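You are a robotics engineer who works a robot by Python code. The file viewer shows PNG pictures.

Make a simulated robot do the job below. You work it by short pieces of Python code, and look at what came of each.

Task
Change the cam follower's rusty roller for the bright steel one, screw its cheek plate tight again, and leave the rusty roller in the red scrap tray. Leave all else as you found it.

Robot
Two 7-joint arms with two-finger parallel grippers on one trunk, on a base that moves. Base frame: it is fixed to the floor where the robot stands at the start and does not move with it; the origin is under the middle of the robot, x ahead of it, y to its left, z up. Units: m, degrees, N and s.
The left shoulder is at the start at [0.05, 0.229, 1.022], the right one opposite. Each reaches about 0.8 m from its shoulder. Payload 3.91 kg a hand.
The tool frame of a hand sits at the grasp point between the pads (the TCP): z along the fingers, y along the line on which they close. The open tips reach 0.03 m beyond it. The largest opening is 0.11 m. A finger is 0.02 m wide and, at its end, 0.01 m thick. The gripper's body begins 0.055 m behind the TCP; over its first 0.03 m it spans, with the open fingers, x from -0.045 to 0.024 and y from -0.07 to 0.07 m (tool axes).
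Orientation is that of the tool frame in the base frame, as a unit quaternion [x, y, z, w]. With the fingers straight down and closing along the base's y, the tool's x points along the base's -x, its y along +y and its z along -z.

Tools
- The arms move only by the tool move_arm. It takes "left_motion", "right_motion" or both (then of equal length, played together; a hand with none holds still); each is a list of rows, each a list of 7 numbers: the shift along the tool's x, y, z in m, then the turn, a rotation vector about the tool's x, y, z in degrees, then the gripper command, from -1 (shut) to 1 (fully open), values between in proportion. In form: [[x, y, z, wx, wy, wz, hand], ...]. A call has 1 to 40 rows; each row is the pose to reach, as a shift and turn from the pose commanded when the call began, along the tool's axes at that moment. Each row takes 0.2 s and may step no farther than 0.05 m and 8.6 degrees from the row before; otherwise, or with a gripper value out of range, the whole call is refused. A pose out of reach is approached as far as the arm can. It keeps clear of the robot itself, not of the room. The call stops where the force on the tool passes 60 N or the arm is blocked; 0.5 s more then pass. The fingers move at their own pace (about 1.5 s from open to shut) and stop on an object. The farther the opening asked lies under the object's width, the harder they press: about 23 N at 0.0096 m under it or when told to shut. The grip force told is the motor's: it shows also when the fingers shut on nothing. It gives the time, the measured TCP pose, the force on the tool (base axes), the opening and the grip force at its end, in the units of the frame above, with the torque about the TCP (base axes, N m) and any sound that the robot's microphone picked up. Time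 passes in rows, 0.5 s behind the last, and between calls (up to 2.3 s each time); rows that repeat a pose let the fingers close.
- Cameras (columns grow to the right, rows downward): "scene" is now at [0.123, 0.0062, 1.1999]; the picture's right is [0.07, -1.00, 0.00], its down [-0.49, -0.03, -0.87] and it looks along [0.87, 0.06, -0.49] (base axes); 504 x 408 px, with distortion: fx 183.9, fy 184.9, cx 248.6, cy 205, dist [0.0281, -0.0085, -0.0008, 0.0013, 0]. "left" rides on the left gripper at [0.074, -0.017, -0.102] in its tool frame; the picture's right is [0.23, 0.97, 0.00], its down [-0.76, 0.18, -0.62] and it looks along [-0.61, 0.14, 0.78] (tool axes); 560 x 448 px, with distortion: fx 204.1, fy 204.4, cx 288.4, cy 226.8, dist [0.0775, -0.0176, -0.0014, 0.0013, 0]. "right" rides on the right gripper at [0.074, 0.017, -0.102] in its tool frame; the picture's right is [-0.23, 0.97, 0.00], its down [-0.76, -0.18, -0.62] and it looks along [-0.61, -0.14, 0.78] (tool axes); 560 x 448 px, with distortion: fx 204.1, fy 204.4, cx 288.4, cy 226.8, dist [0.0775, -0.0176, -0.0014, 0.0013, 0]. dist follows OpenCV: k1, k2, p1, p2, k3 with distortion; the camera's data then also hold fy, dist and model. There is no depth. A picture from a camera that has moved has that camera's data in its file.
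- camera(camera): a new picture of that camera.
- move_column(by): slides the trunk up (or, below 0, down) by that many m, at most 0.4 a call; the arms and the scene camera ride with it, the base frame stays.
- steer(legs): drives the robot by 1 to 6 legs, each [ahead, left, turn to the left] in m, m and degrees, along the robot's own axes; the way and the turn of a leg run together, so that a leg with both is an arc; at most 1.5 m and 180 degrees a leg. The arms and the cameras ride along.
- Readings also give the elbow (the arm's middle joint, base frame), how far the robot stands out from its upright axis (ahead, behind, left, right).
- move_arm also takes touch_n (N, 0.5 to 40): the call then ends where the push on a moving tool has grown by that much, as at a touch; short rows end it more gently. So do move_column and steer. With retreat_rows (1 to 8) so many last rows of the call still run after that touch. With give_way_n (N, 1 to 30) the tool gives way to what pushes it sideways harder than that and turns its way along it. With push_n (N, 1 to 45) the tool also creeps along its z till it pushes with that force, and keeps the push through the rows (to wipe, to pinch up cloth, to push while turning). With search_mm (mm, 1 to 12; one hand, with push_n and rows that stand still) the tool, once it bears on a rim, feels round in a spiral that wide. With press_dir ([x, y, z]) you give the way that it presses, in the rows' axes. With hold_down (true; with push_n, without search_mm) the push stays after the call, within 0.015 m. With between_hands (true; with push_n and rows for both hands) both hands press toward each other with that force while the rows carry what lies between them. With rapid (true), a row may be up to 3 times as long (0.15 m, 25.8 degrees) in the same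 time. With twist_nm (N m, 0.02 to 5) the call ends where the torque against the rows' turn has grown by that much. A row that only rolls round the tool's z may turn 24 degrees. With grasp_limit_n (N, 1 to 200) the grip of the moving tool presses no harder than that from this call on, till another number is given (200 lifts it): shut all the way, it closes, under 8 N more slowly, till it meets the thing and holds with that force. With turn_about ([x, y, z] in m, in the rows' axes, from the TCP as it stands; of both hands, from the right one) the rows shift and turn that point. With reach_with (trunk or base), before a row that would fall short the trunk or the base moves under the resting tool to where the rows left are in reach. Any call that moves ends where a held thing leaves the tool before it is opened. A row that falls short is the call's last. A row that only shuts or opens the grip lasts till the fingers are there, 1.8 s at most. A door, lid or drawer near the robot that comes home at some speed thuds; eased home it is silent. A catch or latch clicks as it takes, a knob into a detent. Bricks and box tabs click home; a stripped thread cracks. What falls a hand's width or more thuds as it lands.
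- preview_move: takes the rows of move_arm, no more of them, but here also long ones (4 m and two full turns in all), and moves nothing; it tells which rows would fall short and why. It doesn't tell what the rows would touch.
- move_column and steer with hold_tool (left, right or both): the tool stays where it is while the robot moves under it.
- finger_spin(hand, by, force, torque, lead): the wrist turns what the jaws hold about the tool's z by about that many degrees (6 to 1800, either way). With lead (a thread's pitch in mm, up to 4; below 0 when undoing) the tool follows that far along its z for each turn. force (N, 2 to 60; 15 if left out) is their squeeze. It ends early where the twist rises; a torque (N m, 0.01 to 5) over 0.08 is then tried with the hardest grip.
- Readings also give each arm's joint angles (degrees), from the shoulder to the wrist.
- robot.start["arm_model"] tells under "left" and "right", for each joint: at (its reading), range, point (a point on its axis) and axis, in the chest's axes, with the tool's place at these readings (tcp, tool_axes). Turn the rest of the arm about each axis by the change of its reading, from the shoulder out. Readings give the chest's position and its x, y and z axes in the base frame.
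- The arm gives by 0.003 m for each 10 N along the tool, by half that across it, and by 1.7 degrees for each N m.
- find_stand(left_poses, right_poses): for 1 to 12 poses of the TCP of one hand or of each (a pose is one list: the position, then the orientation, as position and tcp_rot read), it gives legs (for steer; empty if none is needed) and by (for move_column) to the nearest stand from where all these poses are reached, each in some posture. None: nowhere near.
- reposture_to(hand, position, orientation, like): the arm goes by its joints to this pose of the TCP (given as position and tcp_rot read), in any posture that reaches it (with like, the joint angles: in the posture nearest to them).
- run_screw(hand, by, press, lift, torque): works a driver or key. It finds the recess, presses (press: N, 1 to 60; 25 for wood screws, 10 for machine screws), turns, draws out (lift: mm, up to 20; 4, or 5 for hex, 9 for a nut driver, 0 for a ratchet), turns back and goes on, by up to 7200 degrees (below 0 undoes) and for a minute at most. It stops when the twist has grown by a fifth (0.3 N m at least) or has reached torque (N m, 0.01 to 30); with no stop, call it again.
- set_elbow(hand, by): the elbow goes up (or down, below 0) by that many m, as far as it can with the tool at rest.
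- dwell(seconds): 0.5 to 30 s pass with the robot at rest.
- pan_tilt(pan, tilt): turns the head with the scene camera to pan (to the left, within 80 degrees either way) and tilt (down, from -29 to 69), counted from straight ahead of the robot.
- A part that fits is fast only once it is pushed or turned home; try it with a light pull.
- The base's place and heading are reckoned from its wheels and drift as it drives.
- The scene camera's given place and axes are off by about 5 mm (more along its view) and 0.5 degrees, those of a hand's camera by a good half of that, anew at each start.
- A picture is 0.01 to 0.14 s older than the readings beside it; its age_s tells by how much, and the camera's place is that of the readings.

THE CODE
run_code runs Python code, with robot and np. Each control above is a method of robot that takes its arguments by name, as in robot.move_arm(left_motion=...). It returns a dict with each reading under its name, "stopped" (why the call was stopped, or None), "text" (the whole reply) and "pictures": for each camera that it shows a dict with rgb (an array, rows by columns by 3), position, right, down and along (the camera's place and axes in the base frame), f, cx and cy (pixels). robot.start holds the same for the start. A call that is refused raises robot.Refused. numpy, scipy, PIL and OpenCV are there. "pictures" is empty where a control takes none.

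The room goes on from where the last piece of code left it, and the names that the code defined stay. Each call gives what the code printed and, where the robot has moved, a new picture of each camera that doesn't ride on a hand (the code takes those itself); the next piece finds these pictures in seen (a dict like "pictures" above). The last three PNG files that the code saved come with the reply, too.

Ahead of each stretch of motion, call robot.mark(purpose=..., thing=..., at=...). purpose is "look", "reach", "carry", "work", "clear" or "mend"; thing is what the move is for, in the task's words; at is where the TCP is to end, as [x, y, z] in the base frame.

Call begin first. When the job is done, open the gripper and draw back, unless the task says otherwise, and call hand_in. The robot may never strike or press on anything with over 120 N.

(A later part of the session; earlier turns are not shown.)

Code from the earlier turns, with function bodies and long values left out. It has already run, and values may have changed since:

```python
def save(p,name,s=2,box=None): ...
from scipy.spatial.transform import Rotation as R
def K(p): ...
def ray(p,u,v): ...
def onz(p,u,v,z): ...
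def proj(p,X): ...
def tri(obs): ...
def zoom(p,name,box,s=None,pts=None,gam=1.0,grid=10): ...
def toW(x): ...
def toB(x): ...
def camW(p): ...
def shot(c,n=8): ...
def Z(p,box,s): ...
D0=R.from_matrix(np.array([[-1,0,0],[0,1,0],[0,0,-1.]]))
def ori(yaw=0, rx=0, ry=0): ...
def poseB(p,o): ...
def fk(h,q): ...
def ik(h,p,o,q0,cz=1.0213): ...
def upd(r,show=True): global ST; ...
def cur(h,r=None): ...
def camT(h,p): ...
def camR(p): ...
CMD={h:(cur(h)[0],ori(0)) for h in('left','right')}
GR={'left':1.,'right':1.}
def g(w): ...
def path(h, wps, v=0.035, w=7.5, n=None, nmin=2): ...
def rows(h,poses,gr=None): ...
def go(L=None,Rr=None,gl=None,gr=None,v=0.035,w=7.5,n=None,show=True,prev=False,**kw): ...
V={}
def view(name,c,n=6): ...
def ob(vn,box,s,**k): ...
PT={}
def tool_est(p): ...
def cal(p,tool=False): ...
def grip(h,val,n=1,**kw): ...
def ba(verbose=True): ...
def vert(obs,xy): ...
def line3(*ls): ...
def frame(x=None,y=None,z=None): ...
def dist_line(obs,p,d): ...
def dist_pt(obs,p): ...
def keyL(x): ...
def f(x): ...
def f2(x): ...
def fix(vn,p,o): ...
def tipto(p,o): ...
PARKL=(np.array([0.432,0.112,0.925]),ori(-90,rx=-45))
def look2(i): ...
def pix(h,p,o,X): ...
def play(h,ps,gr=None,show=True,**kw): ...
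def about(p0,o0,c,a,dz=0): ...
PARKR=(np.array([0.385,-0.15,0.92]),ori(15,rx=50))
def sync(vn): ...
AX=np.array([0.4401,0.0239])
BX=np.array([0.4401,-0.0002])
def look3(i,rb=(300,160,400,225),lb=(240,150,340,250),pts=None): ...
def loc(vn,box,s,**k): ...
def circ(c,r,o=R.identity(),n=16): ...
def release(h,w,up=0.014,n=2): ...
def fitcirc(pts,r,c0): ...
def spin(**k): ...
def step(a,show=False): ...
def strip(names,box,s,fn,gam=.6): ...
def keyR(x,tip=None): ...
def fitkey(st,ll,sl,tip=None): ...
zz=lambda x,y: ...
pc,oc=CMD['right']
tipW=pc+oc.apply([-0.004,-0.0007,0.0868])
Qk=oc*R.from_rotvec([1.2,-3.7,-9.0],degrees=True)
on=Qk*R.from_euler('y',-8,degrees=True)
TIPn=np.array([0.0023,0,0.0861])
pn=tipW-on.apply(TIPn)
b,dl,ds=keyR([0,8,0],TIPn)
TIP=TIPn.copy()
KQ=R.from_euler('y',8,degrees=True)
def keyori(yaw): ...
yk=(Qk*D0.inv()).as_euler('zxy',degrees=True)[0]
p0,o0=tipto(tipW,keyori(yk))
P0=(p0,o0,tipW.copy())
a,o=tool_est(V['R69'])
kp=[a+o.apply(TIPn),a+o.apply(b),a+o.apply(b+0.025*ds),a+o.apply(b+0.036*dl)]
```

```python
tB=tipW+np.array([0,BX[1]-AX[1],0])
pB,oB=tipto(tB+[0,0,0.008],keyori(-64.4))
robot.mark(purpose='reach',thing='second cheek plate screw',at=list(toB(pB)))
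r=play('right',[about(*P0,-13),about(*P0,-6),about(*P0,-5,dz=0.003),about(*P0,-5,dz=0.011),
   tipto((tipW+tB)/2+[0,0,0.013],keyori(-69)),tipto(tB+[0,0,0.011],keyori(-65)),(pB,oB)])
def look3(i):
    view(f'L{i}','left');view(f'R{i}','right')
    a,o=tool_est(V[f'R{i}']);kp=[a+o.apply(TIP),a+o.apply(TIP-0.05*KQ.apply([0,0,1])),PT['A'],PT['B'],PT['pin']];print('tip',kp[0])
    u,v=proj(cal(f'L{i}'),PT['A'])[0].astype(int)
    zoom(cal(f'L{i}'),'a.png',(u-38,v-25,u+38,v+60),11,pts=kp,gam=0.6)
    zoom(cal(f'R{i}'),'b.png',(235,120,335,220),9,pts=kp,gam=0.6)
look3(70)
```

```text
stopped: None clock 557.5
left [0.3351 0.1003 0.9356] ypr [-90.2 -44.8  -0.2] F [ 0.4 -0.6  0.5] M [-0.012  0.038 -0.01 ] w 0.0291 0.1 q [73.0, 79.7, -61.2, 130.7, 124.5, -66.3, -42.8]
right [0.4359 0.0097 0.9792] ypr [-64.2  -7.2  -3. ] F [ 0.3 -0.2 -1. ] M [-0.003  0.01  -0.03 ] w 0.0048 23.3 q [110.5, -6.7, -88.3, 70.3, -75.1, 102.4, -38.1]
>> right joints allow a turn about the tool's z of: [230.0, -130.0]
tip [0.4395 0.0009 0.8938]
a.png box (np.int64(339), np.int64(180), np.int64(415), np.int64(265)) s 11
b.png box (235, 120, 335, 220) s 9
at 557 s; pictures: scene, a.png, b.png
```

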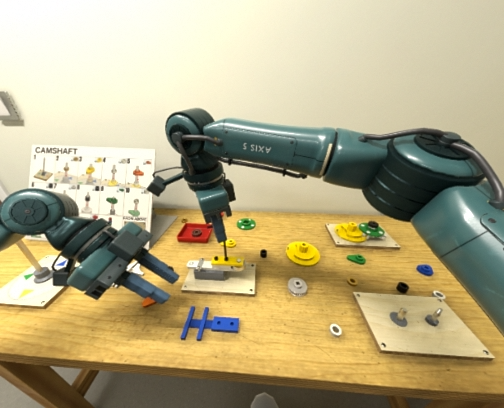

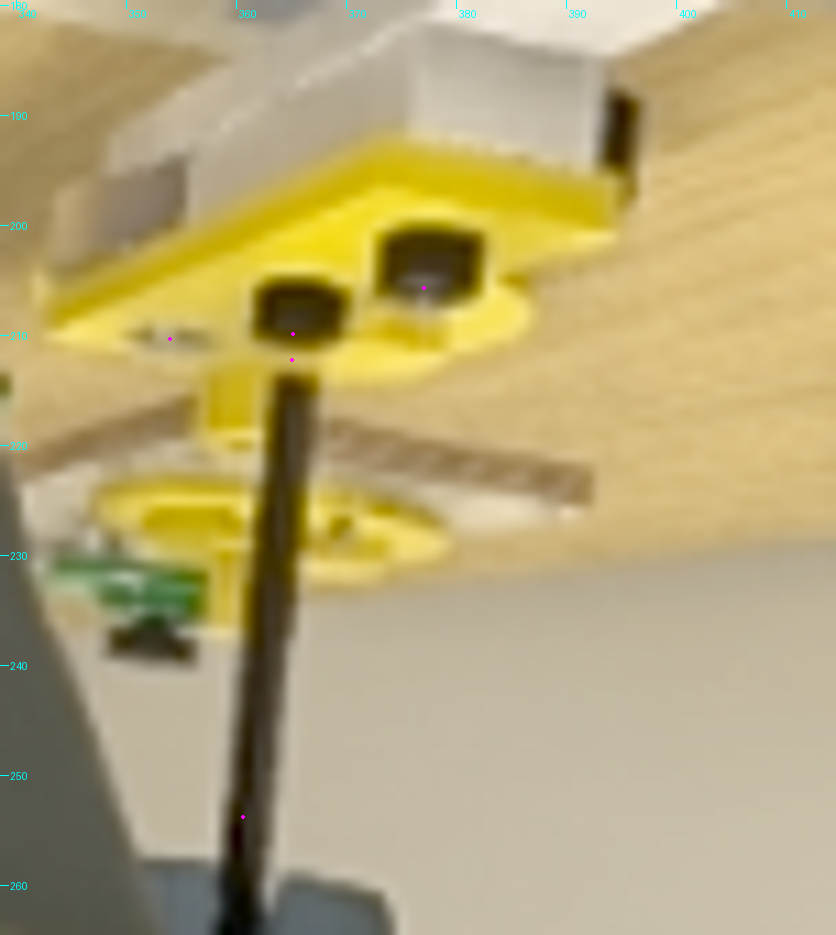

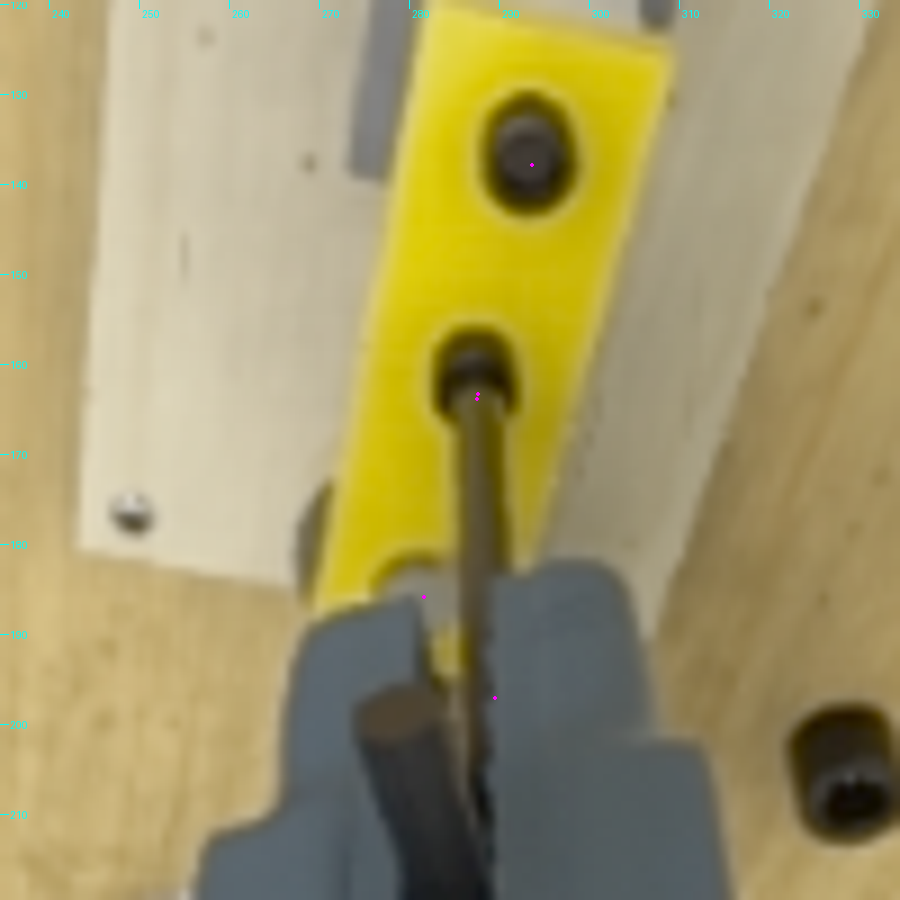

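```python
robot.mark(purpose='work',thing='second cheek plate screw',at=list(toB(tipto(tB,keyori(-65))[0])))
r=play('right',[tipto(tB+[0,0,dz],keyori(y)) for dz,y in((0.006,-64.4),(0.004,-64.8),(0.002,-65.4),(0.0,-66))],touch_n=4)
look3(71)
```

```text
stopped: stopped in row 4 (right hand): the force on the tool changed by as much as was asked; the commanded pose now lies on the row's line, as far along as the tool got clock 559.1
left [0.335  0.1002 0.9356] ypr [-90.4 -44.8  -0.1] F [-0.5  0.8 -0.5] M [ 0.013 -0.007 -0.01 ] w 0.0291 0.1 q [73.0, 79.7, -61.2, 130.7, 124.6, -66.3, -42.8]
right [0.4356 0.0101 0.9743] ypr [-65.5  -7.4  -3.2] F [-0.3  0.2  0.9] M [-0.032  0.001  0.05 ] w 0.0048 23.2 q [110.2, -6.7, -88.8, 70.8, -75.4, 102.0, -36.5]
>> right joints allow a turn about the tool's z of: [230.0, -130.0]
>> stopped in row 4 (right hand): the force on the tool changed by as much as was asked; the commanded pose now lies on the row's line, as far along as the tool got
tip [0.4399 0.0007 0.8881]
a.png box (np.int64(339), np.int64(180), np.int64(415), np.int64(265)) s 11
b.png box (235, 120, 335, 220) s 9
at 559 s; pictures: scene, a.png, b.png
```

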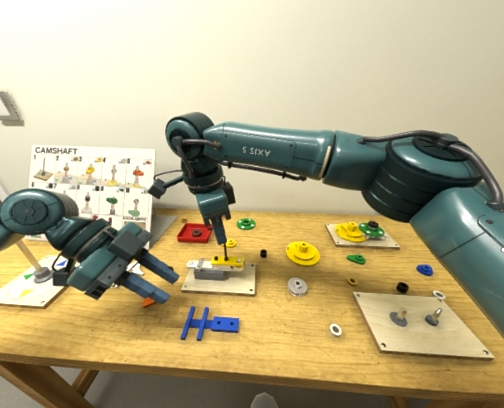

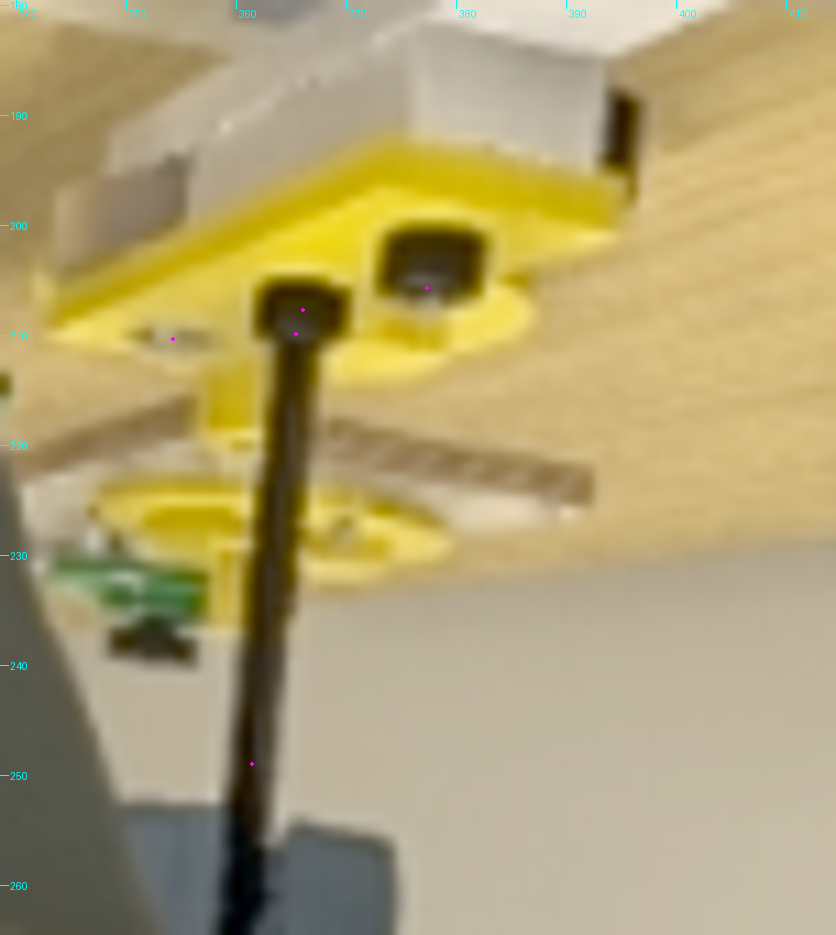

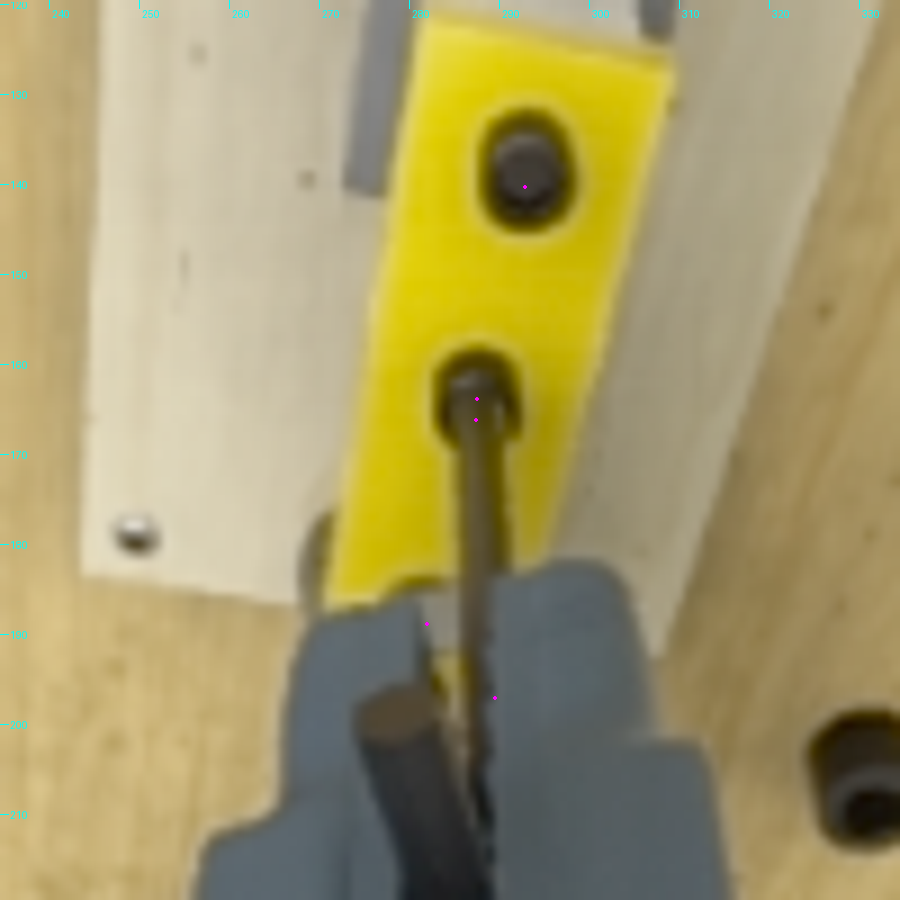

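```python
a,o=tool_est(V['R71']);CMD['right']=(a.copy(),keyori(-65.6))
p0,o0=CMD['right'];c=p0+o0.apply(TIP);P0=(p0,o0,c)
r=play('right',[about(*P0,-x) for x in (0,1,2,3,4,5,6)],push_n=6,press_dir=[float(x) for x in KQ.apply([0,0,1])],twist_nm=0.3)
look3(72)
```

```text
stopped: stopped in row 6 (right hand): the torque grew by the amount asked; the commanded pose is now the measured one clock 560.8
left [0.335  0.1002 0.9356] ypr [-90.2 -44.8  -0.2] F [0.7 0.  0.2] M [0.01  0.035 0.02 ] w 0.0291 0.2 q [73.0, 79.7, -61.2, 130.7, 124.6, -66.3, -42.8]
right [0.4358 0.0104 0.9742] ypr [-67.9  -7.5  -3.3] F [-0.3 -0.3  0.6] M [-0.015  0.016  0.2  ] w 0.0047 22.9 q [110.3, -6.8, -89.0, 70.6, -75.3, 101.9, -34.2]
>> right joints allow a turn about the tool's z of: [230.0, -140.0]
>> stopped in row 6 (right hand): the torque grew by the amount asked; the commanded pose is now the measured one
tip [0.4401 0.0012 0.8883]
a.png box (np.int64(339), np.int64(180), np.int64(415), np.int64(265)) s 11
b.png box (235, 120, 335, 220) s 9
at 561 s; pictures: scene, a.png, b.png
```

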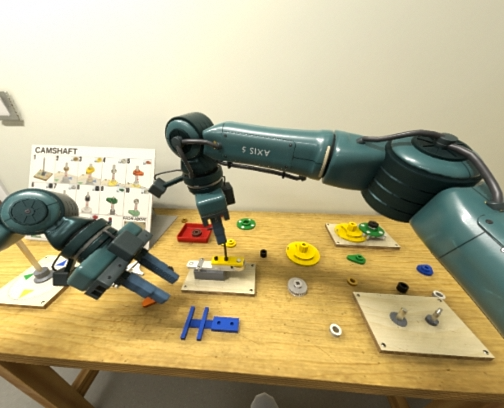

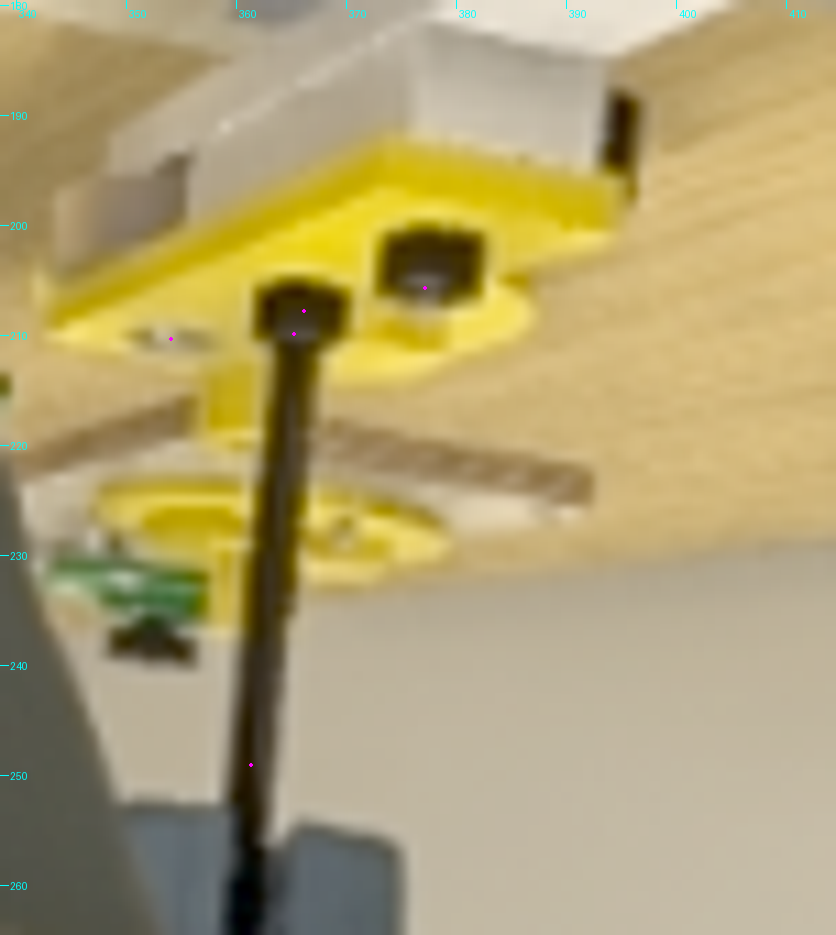

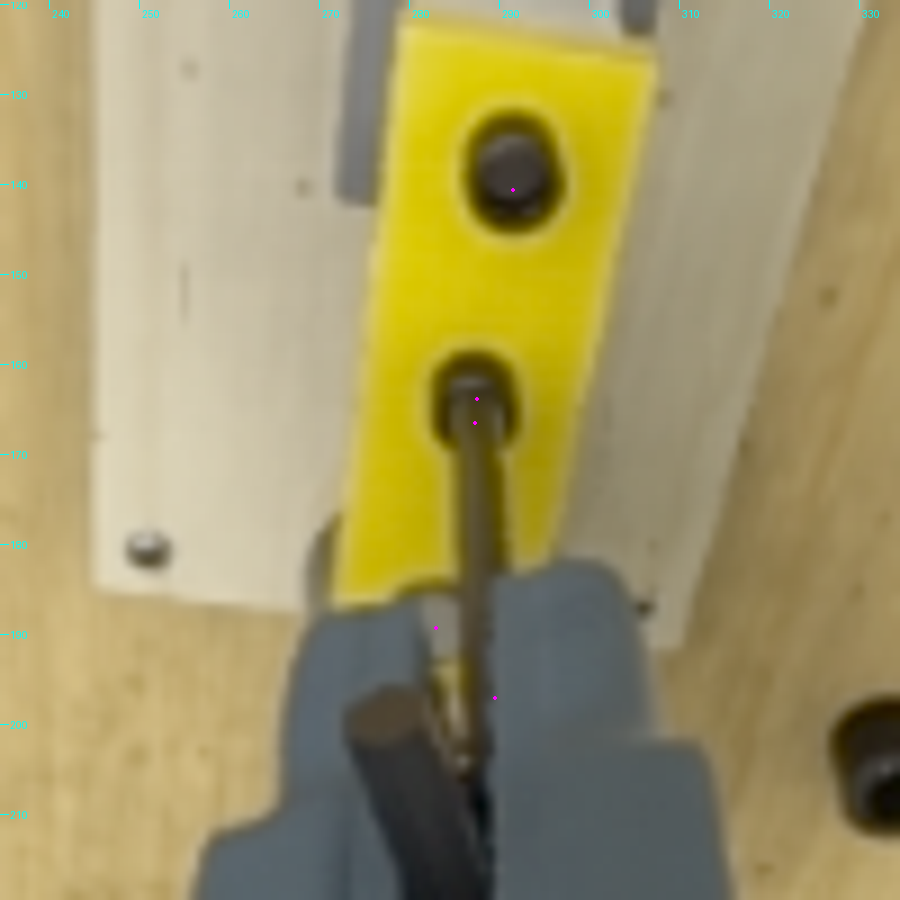

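```python
p0,o0=CMD['right'];p0=p0+np.array([0,0,-0.0018]);c=p0+o0.apply(TIP);P0=(p0,o0,c)
for aa in (4,8,12,16,20,24):
    r=step(aa);print(cur('right')[0])
    if r['stopped'] or r['right_moment'][2]>0.45 or r['right_gripper_width']>0.0055: break
```

```text
4 None yaw [-71.1  -7.7  -3. ] M [-0.03, -0.04, 0.4] F [1.5, 0.7, 4.6] w 0.0047 22.8 []
[0.4371 0.0097 0.9735]
8 None yaw [-75.3  -7.8  -2.4] M [-0.02, -0.16, 0.44] F [1.4, 0.6, 2.6] w 0.0048 23.2 []
[0.4374 0.011  0.9731]
12 None yaw [-79.   -7.7  -2.1] M [-0.01, -0.13, 0.48] F [1.5, -0.1, 2.9] w 0.005 22.7 []
[0.4384 0.0109 0.975 ]
at 562 s; pictures: scene
```

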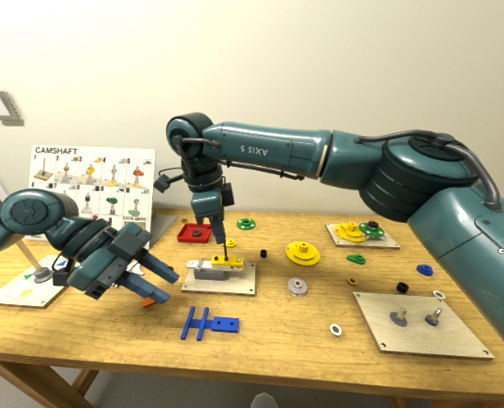

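```python
oL=ori(-90,rx=-45);pL=np.array([0.35,0.015,0.94])
kd=oL.apply([1,0,0]);ks=oL.apply([0,0.866,-0.5])
KW=frame(x=ks,z=kd)
gp=pL+oL.apply([0,0,0.0235]);tipH=gp+kd*(0.093-0.053)
HR=tipto(tipH,KW*KQ.inv());print(HR[0],tipH,(HR[1]*D0.inv()).as_euler('zxy',degrees=True))
preL=(pL-oL.apply([0,0,0.04]),oL)
up=about(*P0,-2,dz=0.02)
go(L=[preL],Rr=[up,HR],prev=True)
oP=ori(-90,ry=14);print(oP.apply([0,0,1]),oP.apply([0,0.866,-0.5]))
pP=np.array([0.310,0.0453,0.8313])-oP.apply([0,0,0.0235]);print(pP)
go(L=[(pL,oL),(pP+[0,0,0.03],oP),(pP,oP)],prev=True)
print({k:np.round(v,4) for k,v in PT.items()})
print(PARKL,PARKR)
```

```text
[ 0.3584 -0.0304  0.959 ] [0.35   0.0267 0.8951] [-143.779    40.6185    9.1363]
every row is in reach
[-0.2419  0.     -0.9703] [0.9612 0.     0.2756]
[0.3157 0.0453 0.8541]
left hand would fall short: row 9, 10, 11 (row 9: the arm would meet the other arm; short by 0.013 m and 8.0 degrees; the last pose is in reach with the trunk moved by 0.05 m; with reach_with the robot looks for a place from which the rows are in reach)
{'A': array([0.4399, 0.024 , 0.8906]), 'B': array([ 0.44  , -0.0003,  0.8906]), 'bfr': array([ 0.342 , -0.0403,  0.8289]), 'blk': array([ 0.528 , -0.0914,  0.8356]), 'bnr': array([ 0.3189, -0.0406,  0.8281]), 'cfl': array([0.4842, 0.1007, 0.8319]), 'cnl': array([0.3951, 0.1006, 0.8314]), 'cnr': array([ 0.3956, -0.0693,  0.8314]), 'dot': array([0.3131, 0.0476, 0.8343]), 'fl': array([0.4765, 0.0929, 0.8323]), 'fr': array([ 0.4776, -0.0612,  0.8323]), 'h2': array([ 0.3302, -0.0276,  0.8283]), 'klong': array([0.3126, 0.0956, 0.8328]), 'knob': array([0.4453, 0.1554, 0.8343]), 'kshort': array([0.3461, 0.0029, 0.8313]), 'nl': array([0.4028, 0.0925, 0.8323]), 'nr': array([ 0.4033, -0.0612,  0.832 ]), 'org': array([0.3797, 0.1558, 0.8343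]), 'pin': array([ 0.4402, -0.0301,  0.8855]), 'pivot': array([0.4398, 0.087 , 0.868 ]), 'pl_fl': array([0.4521, 0.0335, 0.8845]), 'pl_fr': array([ 0.4524, -0.0411,  0.8852]), 'pl_nl': array([0.4282, 0.0334, 0.8846]), 'pl_nr': array([ 0.4286, -0.0417,  0.8838]), 'r1fr': array([0.3602, 0.0569, 0.828 ]), 'r1nr': array([0.3003, 0.0565, 0.8278]), 'r2fr': array([0.3599, 0.027 , 0.8283]), 'r2nr': array([0.3004, 0.0265, 0.8279]), 'roller': array([ 0.5848, -0.0924,  0.8294]), 'sf': array([0.4526, 0.0641, 0.8713]), 'sn': array([0.4268, 0.0639, 0.8713]), 'ycam': array([0.5689, 0.0114, 0.8337]), 'bflb': array([0.3419, 0.0113, 0.8286]), 'bfrb': array([ 0.342 , -0.04  ,  0.8286]), 'bnlb': array([0.3183, 0.011 , 0.8287]), 'bnrb': array([ 0.3185, -0.0404,  0.8282]), 'h1b': array([ 0.33  , -0.0017,  0.8288]), 'h2b': array([ 0.3302, -0.0275,  0.8288]), 'klongb': array([0.3934, 0.0104, 0.8297]), 'kshortb': array([0.2957, 0.0161, 0.8235]), 'r2frb': array([0.3594, 0.0273, 0.8294]), 'r2nrb': array([0.3003, 0.0262, 0.8286]), 'tA': array([0.4401, 0.0239, 0.8796]), 'tB': array([ 0.4401, -0.0002,  0.8796]), 'k1': array([0.4172, 0.0265, 0.8309]), 'k2': array([0.4068, 0.0062, 0.8309]), 'k3': array([ 0.4214, -0.006 ,  0.8309]), 'k4': array([ 0.4956, -0.0155,  0.8204])}
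(array([0.432, 0.112, 0.925]), Rotation.from_matrix(array([[-0.    ,  1.    ,  0.    ],
                            [ 0.7071,  0.    , -0.7071],
                            [-0.7071, -0.    , -0.7071]]))) (array([ 0.385, -0.15 ,  0.92 ]), Rotation.from_matrix(array([[-0.9659, -0.2588,  0.    ],
                            [-0.1664,  0.6209,  0.766 ],
                            [-0.1983,  0.7399, -0.6428]])))
at 562 s; pictures: scene
```

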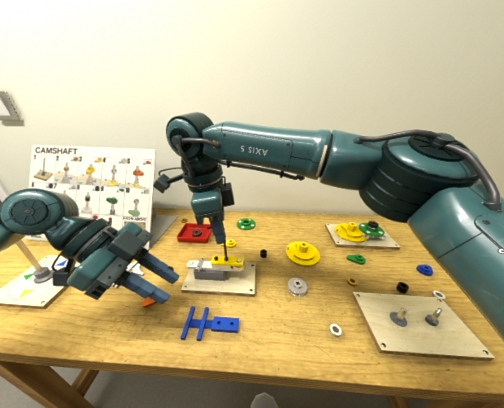

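```python
def both(psL,psR,gl=None,gr=None,**kw):
    n=max(len(psL),len(psR));psL=psL+[psL[-1]]*(n-len(psL));psR=psR+[psR[-1]]*(n-len(psR))
    a=dict(left_motion=rows('left',psL,gl),right_motion=rows('right',psR,gr))
    r=upd(robot.move_arm(**a,**kw))
    for h,ps in(('left',psL),('right',psR)):
        GR[h]=a[h+'_motion'][-1][6];CMD[h]=ps[-1] if not r['stopped'] else cur(h)
    return r
def pathfrom(h,start,wps,**kw):
    s=CMD[h];CMD[h]=start
    try: return path(h,wps,**kw)
    finally: CMD[h]=s
first=[about(*P0,-7),about(*P0,-2.5),about(*P0,-2,dz=0.004),about(*P0,-2,dz=0.012)]
up=about(*P0,-8,dz=0.028)
rest=pathfrom('right',first[-1],[up,HR],v=0.025,w=7)
psR=first+rest
psL=[CMD['left']]*5+path('left',[preL],n=len(psR)-5)
print([np.round(p+o.apply(TIP),3) for p,o in psR])
robot.mark(purpose='carry',thing='hex key',at=list(toB(HR[0])))
r=both(psL,psR,gl=g(0.024))
view('L73','left');view('R73','right');view('S73','scene');V['S73']['fit']=V['S6']['fit']
a,o=tool_est(V['R73'])
kp=[a+o.apply(b+s*dl) for s in (0,0.036,0.053,0.093)]+[a+o.apply(b+0.03*ds)]
zoom(cal('L73'),'a.png',(200,100,380,280),6,pts=kp,gam=0.6)
zoom(cal('R73'),'b.png',(200,100,380,280),6,pts=kp,gam=0.6)
zoom(cal('S73'),'c.png',(140,200,300,340),7,pts=kp,gam=0.7,grid=20)
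```

```text
[array([0.44 , 0.001, 0.887]), array([0.44 , 0.001, 0.887]), array([0.44 , 0.001, 0.891]), array([0.44 , 0.001, 0.899]), array([0.44 , 0.001, 0.907]), array([0.434, 0.002, 0.913]), array([0.424, 0.003, 0.909]), array([0.415, 0.005, 0.906]), array([0.406, 0.007, 0.904]), array([0.397, 0.01 , 0.901]), array([0.389, 0.012, 0.9  ]), array([0.382, 0.014, 0.898]), array([0.375, 0.017, 0.897]), array([0.369, 0.019, 0.896]), array([0.364, 0.021, 0.896]), array([0.359, 0.023, 0.895]), array([0.355, 0.025, 0.895]), array([0.351, 0.026, 0.895]), array([0.35 , 0.027, 0.895])]
stopped: None clock 566.7
left [0.3517 0.0433 0.9694] ypr [-90.3 -44.9  -0.1] F [-0.6 -0.4  0.1] M [0.007 0.013 0.   ] w 0.0239 0.0 q [79.3, 65.5, -60.2, 128.5, 119.1, -68.0, -27.6]
right [ 0.3586 -0.0298  0.9592] ypr [-143.9   40.5    9.2] F [ 0.4  0.1 -0.4] M [0.01  0.003 0.04 ] w 0.0045 22.9 q [100.0, 30.2, -85.8, 113.8, -65.3, 55.4, 48.0]
>> left joints allow a turn about the tool's z of: [150.0, -210.0]
>> right joints allow a turn about the tool's z of: [200.0, -220.0]
a.png box (200, 100, 380, 280) s 6
b.png box (200, 100, 380, 280) s 6
c.png box (140, 200, 300, 340) s 7
at 567 s; pictures: scene, a.png, b.png, c.png
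```

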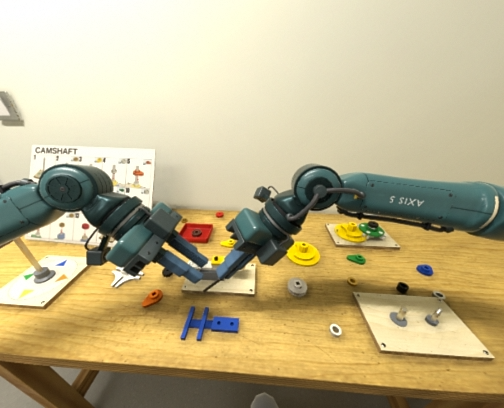

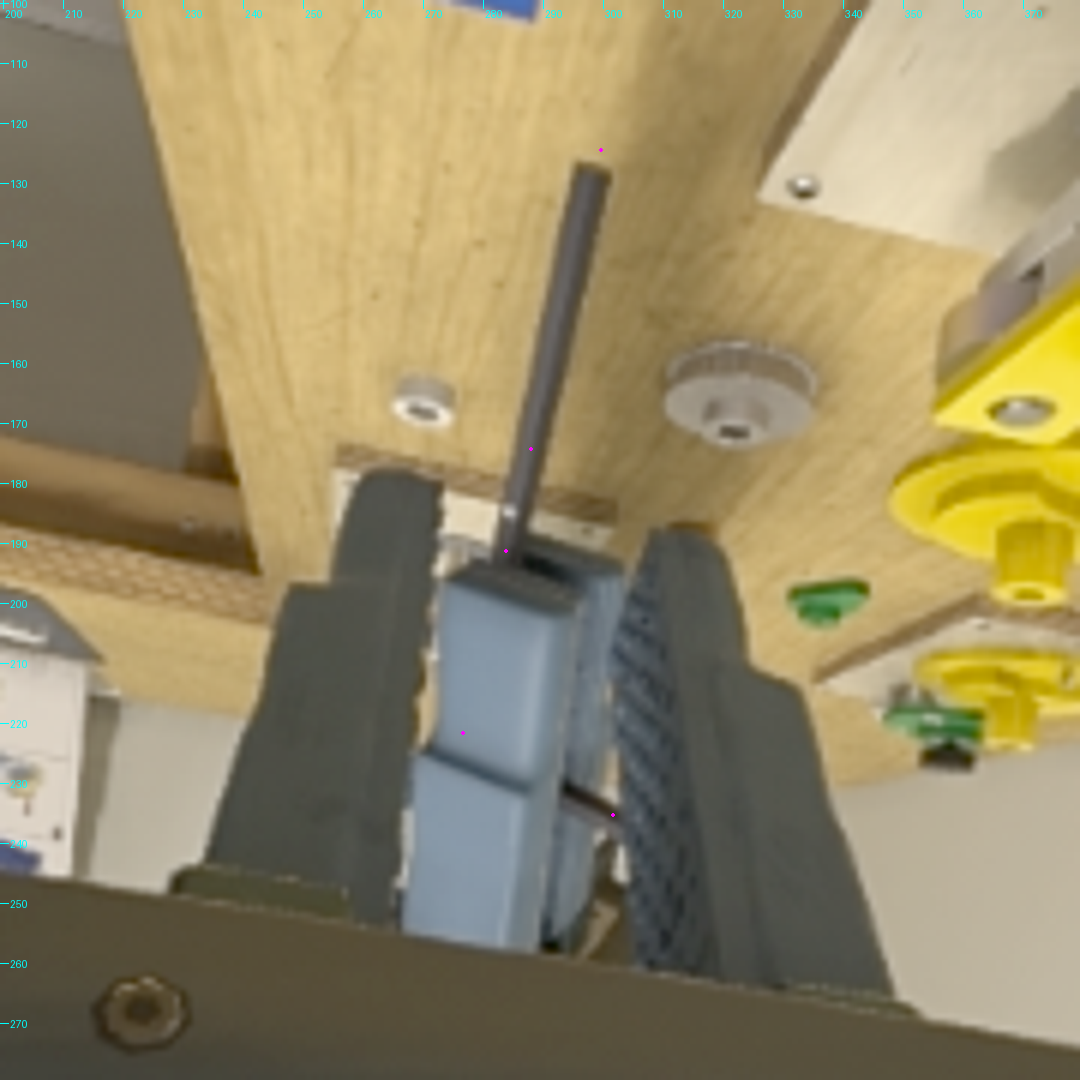

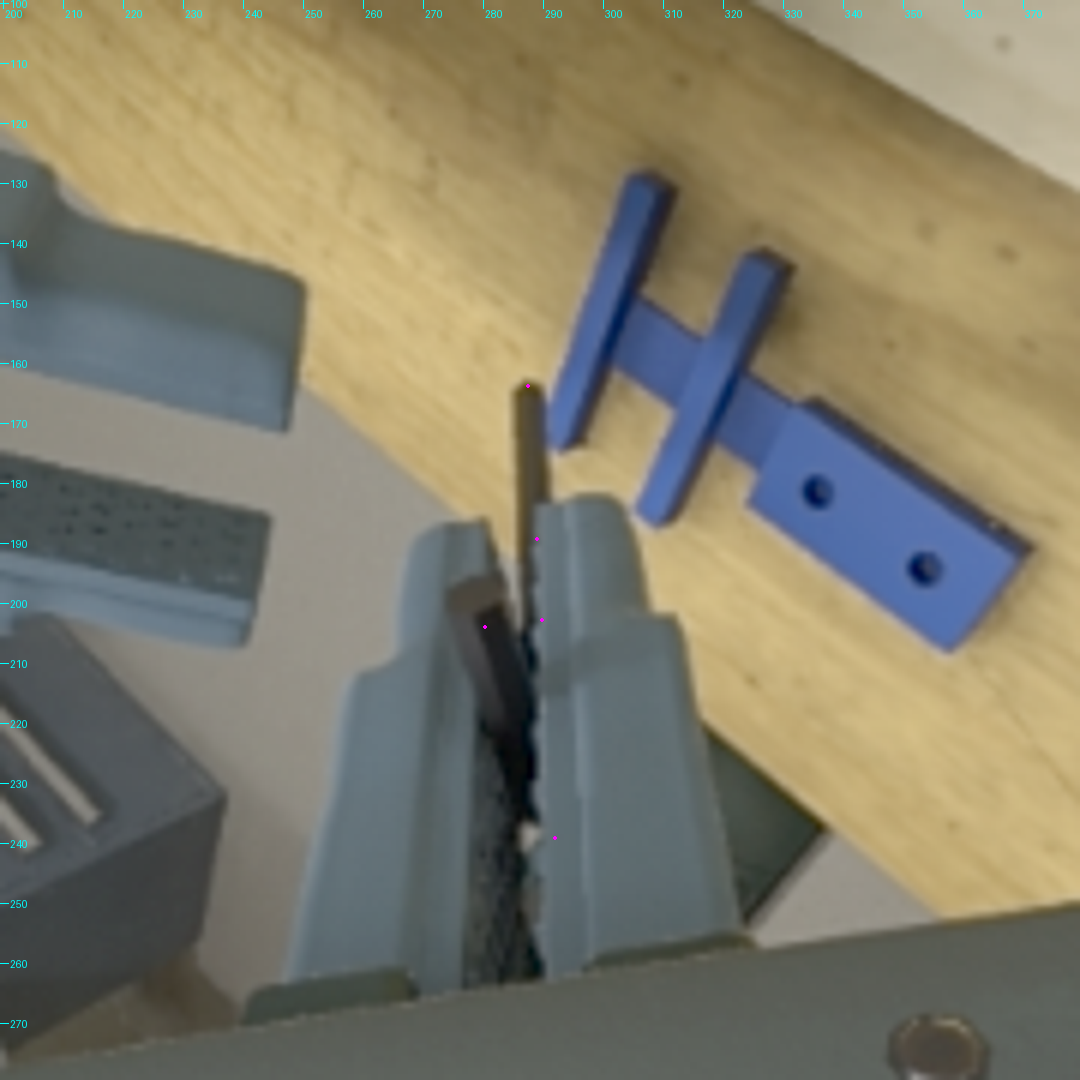

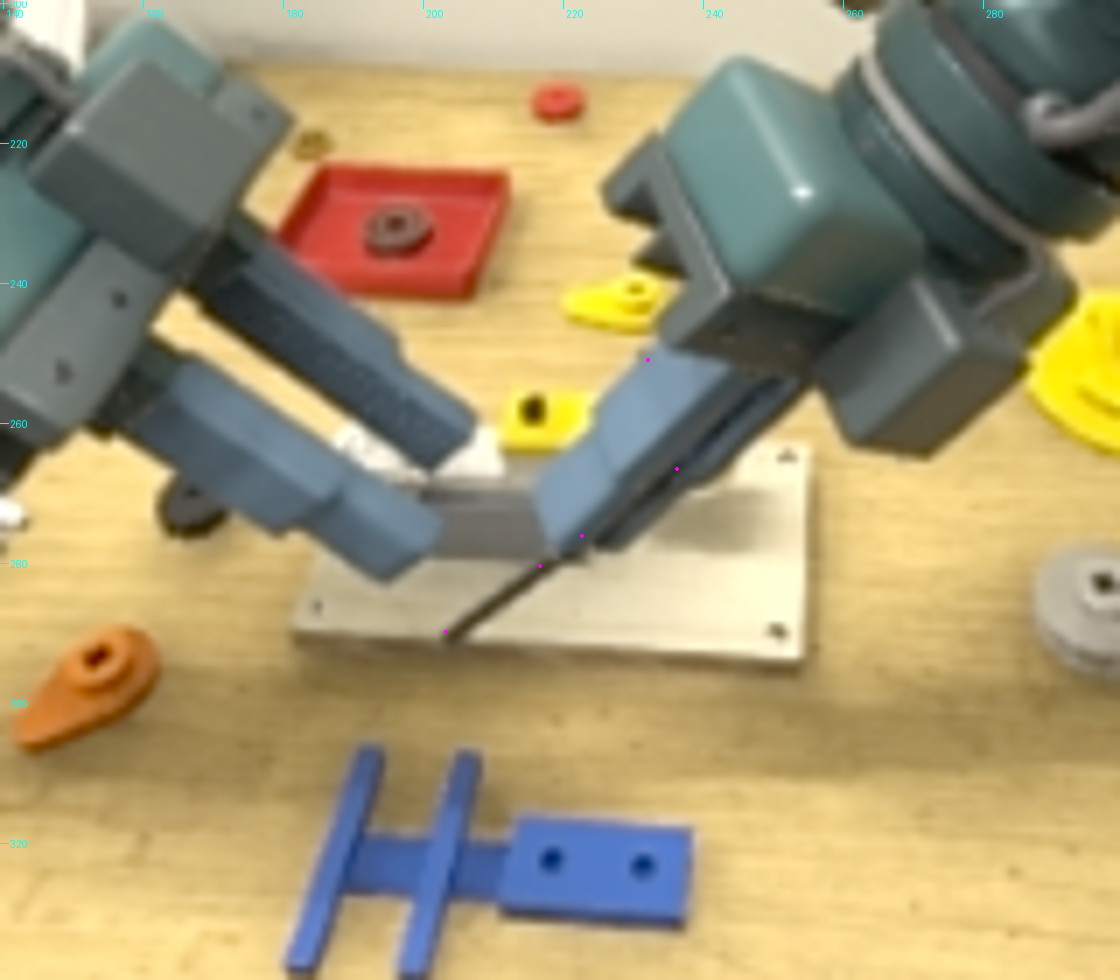

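```python
aR,oR=tool_est(V['R73']);aL,oL_=tool_est(V['L73'])
w2=0.012
LF=np.array([[sx*0.01,sy*yy,0.03] for sx in(1,-1) for sy in(1,-1) for yy in(w2,w2+0.009)])
RF=np.array([[sx*0.01,sy*yy,0.03] for sx in(1,-1) for sy in(1,-1) for yy in(0.0023,0.0023+0.009)])
zoom(cal('R73'),'b.png',(210,130,310,220),10,pts=aL+oL_.apply(LF),gam=0.6)
zoom(cal('L73'),'a.png',(240,160,340,250),10,pts=np.r_[aR+oR.apply(RF),aL+oL_.apply(LF)],gam=0.6)
for s in (0,0.036,0.053,0.093): print(s,oL_.inv().apply(aR+oR.apply(b+s*dl)-aL))
print(oL_.inv().apply(aR+oR.apply(RF)-aL))
print(aL,CMD['left'][0],aR,CMD['right'][0])
```

```text
b.png box (210, 130, 310, 220) s 10
a.png box (240, 160, 340, 250) s 10
0 [-0.0522  0.      0.0641]
0.036 [-0.0162 -0.0003  0.0643]
0.053 [ 0.0008 -0.0004  0.0644]
0.093 [ 0.0408 -0.0007  0.0646]
[[-0.0135  0.0142  0.0586]
 [-0.0135  0.0187  0.0664]
 [-0.0135  0.0119  0.0546]
 [-0.0135  0.0075  0.0468]
 [-0.0165 -0.0029  0.0685]
 [-0.0165  0.0016  0.0763]
 [-0.0165 -0.0052  0.0645]
 [-0.0165 -0.0097  0.0567]]
[0.3509 0.0433 0.9694] [0.35   0.0433 0.9683] [ 0.3591 -0.0303  0.9589] [ 0.3584 -0.0304  0.959 ]
at 567 s; pictures: b.png, a.png
```

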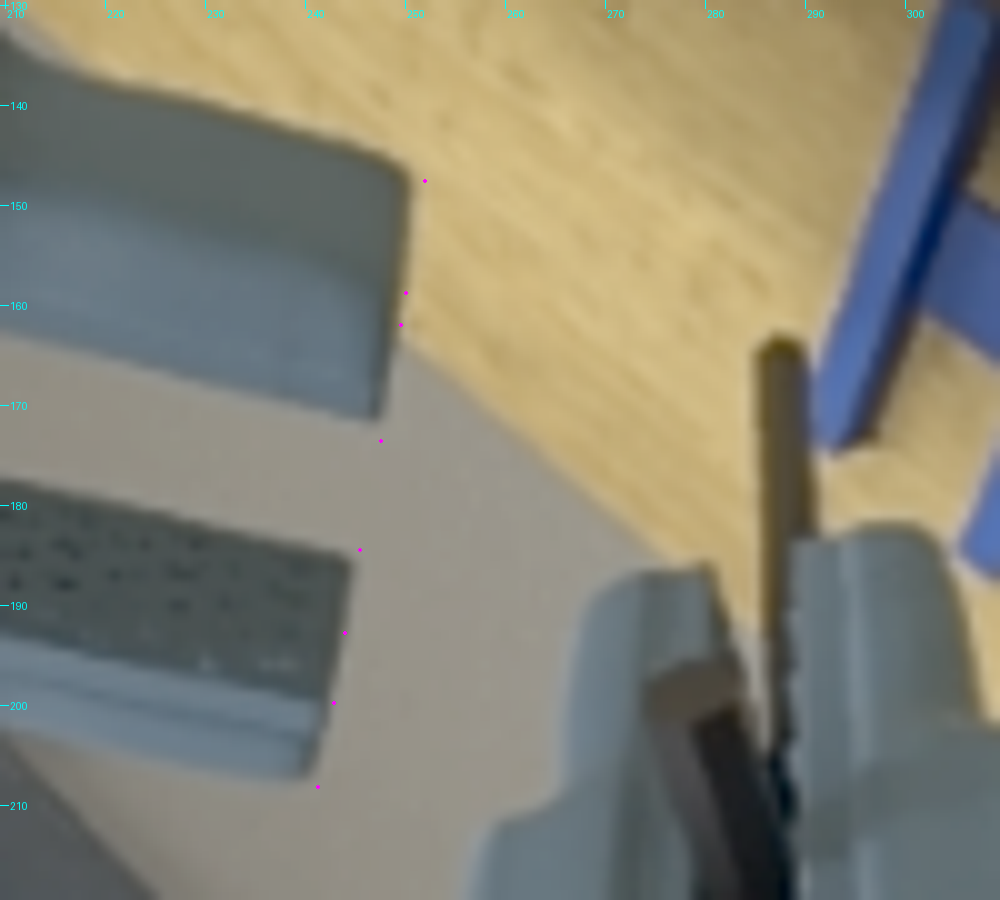

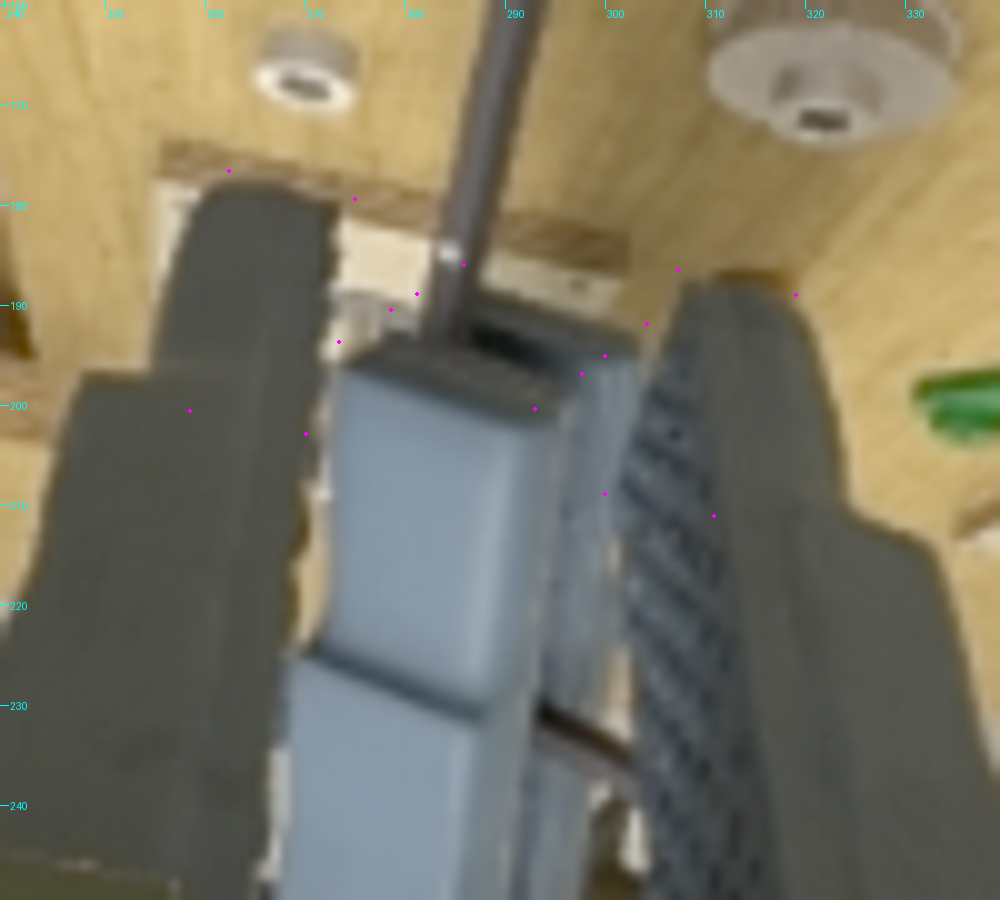

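```python
pg=CMD['left'][0]+oL.apply([-0.0008,-0.0008,0.0415])
robot.mark(purpose='reach',thing='hex key',at=list(toB(pg)))
r=go(L=[(pg,oL)],gl=g(0.014),v=0.014)
view('L74','left');view('R74','right')
aR,oR=tool_est(V['R74']);aL,oL_=tool_est(V['L74'])
w2=0.007
LF=np.array([[sx*0.01,sy*yy,0.03] for sx in(1,-1) for sy in(1,-1) for yy in(w2,w2+0.009)])
zoom(cal('R74'),'b.png',(230,130,330,220),10,pts=aL+oL_.apply(LF),gam=0.6)
zoom(cal('L74',tool=True),'a.png',(230,110,350,250),8,pts=[[x,0,0.0228] for x in(-0.01,0,0.01,0.02,0.03,0.04)],gam=0.6)
for s in (0,0.036,0.053,0.093): print(s,oL_.inv().apply(aR+oR.apply(b+s*dl)-aL))
```

```text
stopped: None clock 568.1
left [0.3489 0.0138 0.94  ] ypr [-90.5 -44.9  -0. ] F [0.1 0.1 0.1] M [0.016 0.015 0.   ] w 0.0137 0.0 q [76.8, 60.7, -63.7, 130.5, 111.0, -63.4, -23.0]
right [ 0.3586 -0.0298  0.9592] ypr [-143.8   40.4    9.2] F [-0.5  0.2 -0.5] M [-0.025  0.013 -0.04 ] w 0.0045 23.1 q [100.0, 30.1, -85.8, 113.8, -65.3, 55.4, 48.0]
>> left joints allow a turn about the tool's z of: [150.0, -200.0]
b.png box (230, 130, 330, 220) s 10
a.png box (230, 110, 350, 250) s 8
0 [-0.0519  0.002   0.0225]
0.036 [-0.0159  0.0016  0.0227]
0.053 [0.0011 0.0015 0.0228]
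0.093 [0.0411 0.0011 0.023 ]
at 568 s; pictures: scene, b.png, a.png
```

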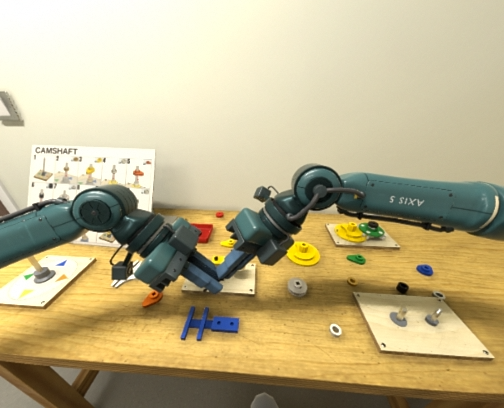

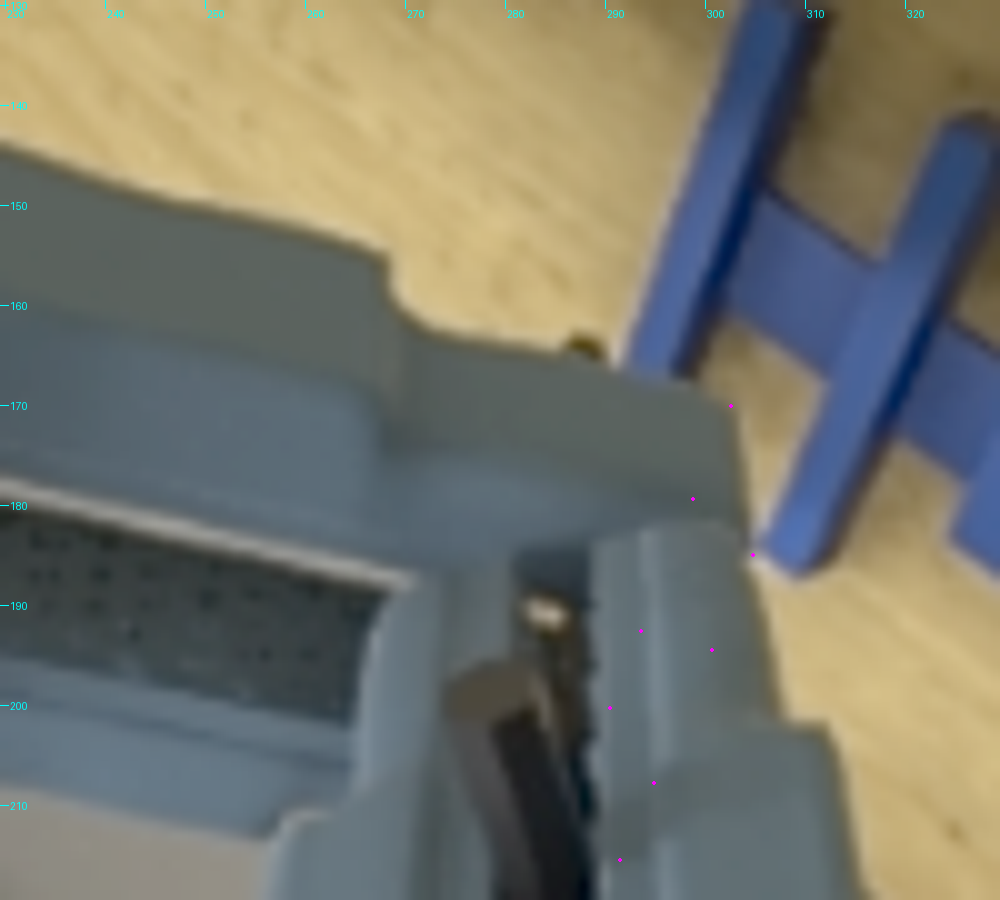

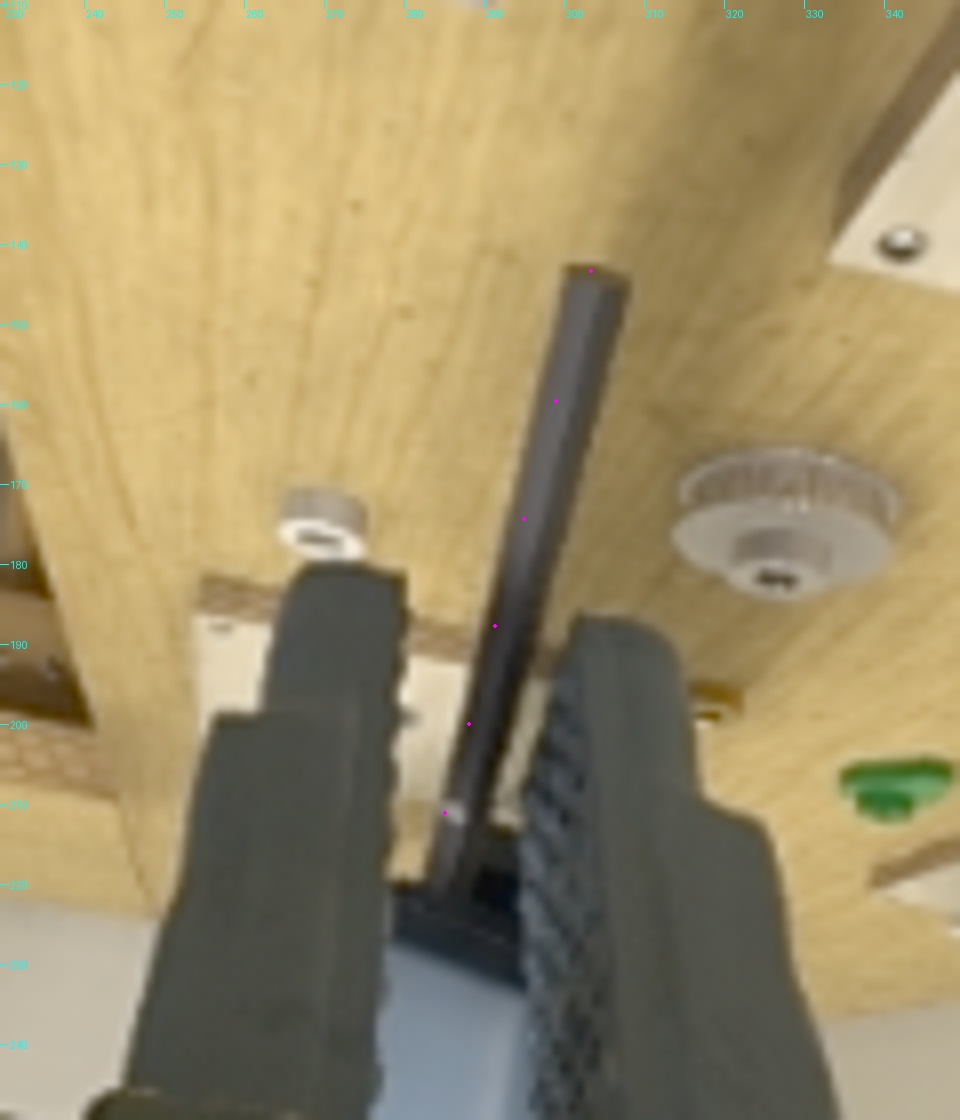

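```python
pg2=CMD['left'][0]+oL.apply([0,0.0011,0])
r=play('left',[(pg2,oL)]*3,gr=-1,grasp_limit_n=200)
view('L75','left')
zoom(cal('L75',tool=True),'a.png',(230,110,350,250),8,pts=[[x,0,0.0228] for x in(-0.01,0,0.01,0.02,0.03,0.04)],gam=0.6)
```

```text
stopped: None clock 568.8
left [0.3496 0.0134 0.9396] ypr [-89.9 -44.9  -0.2] F [ 1.1 -1.  -0.2] M [-0.063  0.137  0.19 ] w 0.0044 23.0 q [76.8, 60.8, -63.7, 130.3, 111.1, -63.4, -23.0]
right [ 0.3583 -0.0296  0.9591] ypr [-144.1   40.5    9.1] F [-2.6  0.2  0.5] M [ 0.032 -0.137 -0.12 ] w 0.0045 23.1 q [100.1, 30.2, -85.9, 114.1, -65.6, 55.2, 48.4]
>> left joints allow a turn about the tool's z of: [150.0, -200.0]
a.png box (230, 110, 350, 250) s 8
at 569 s; pictures: scene, a.png
```

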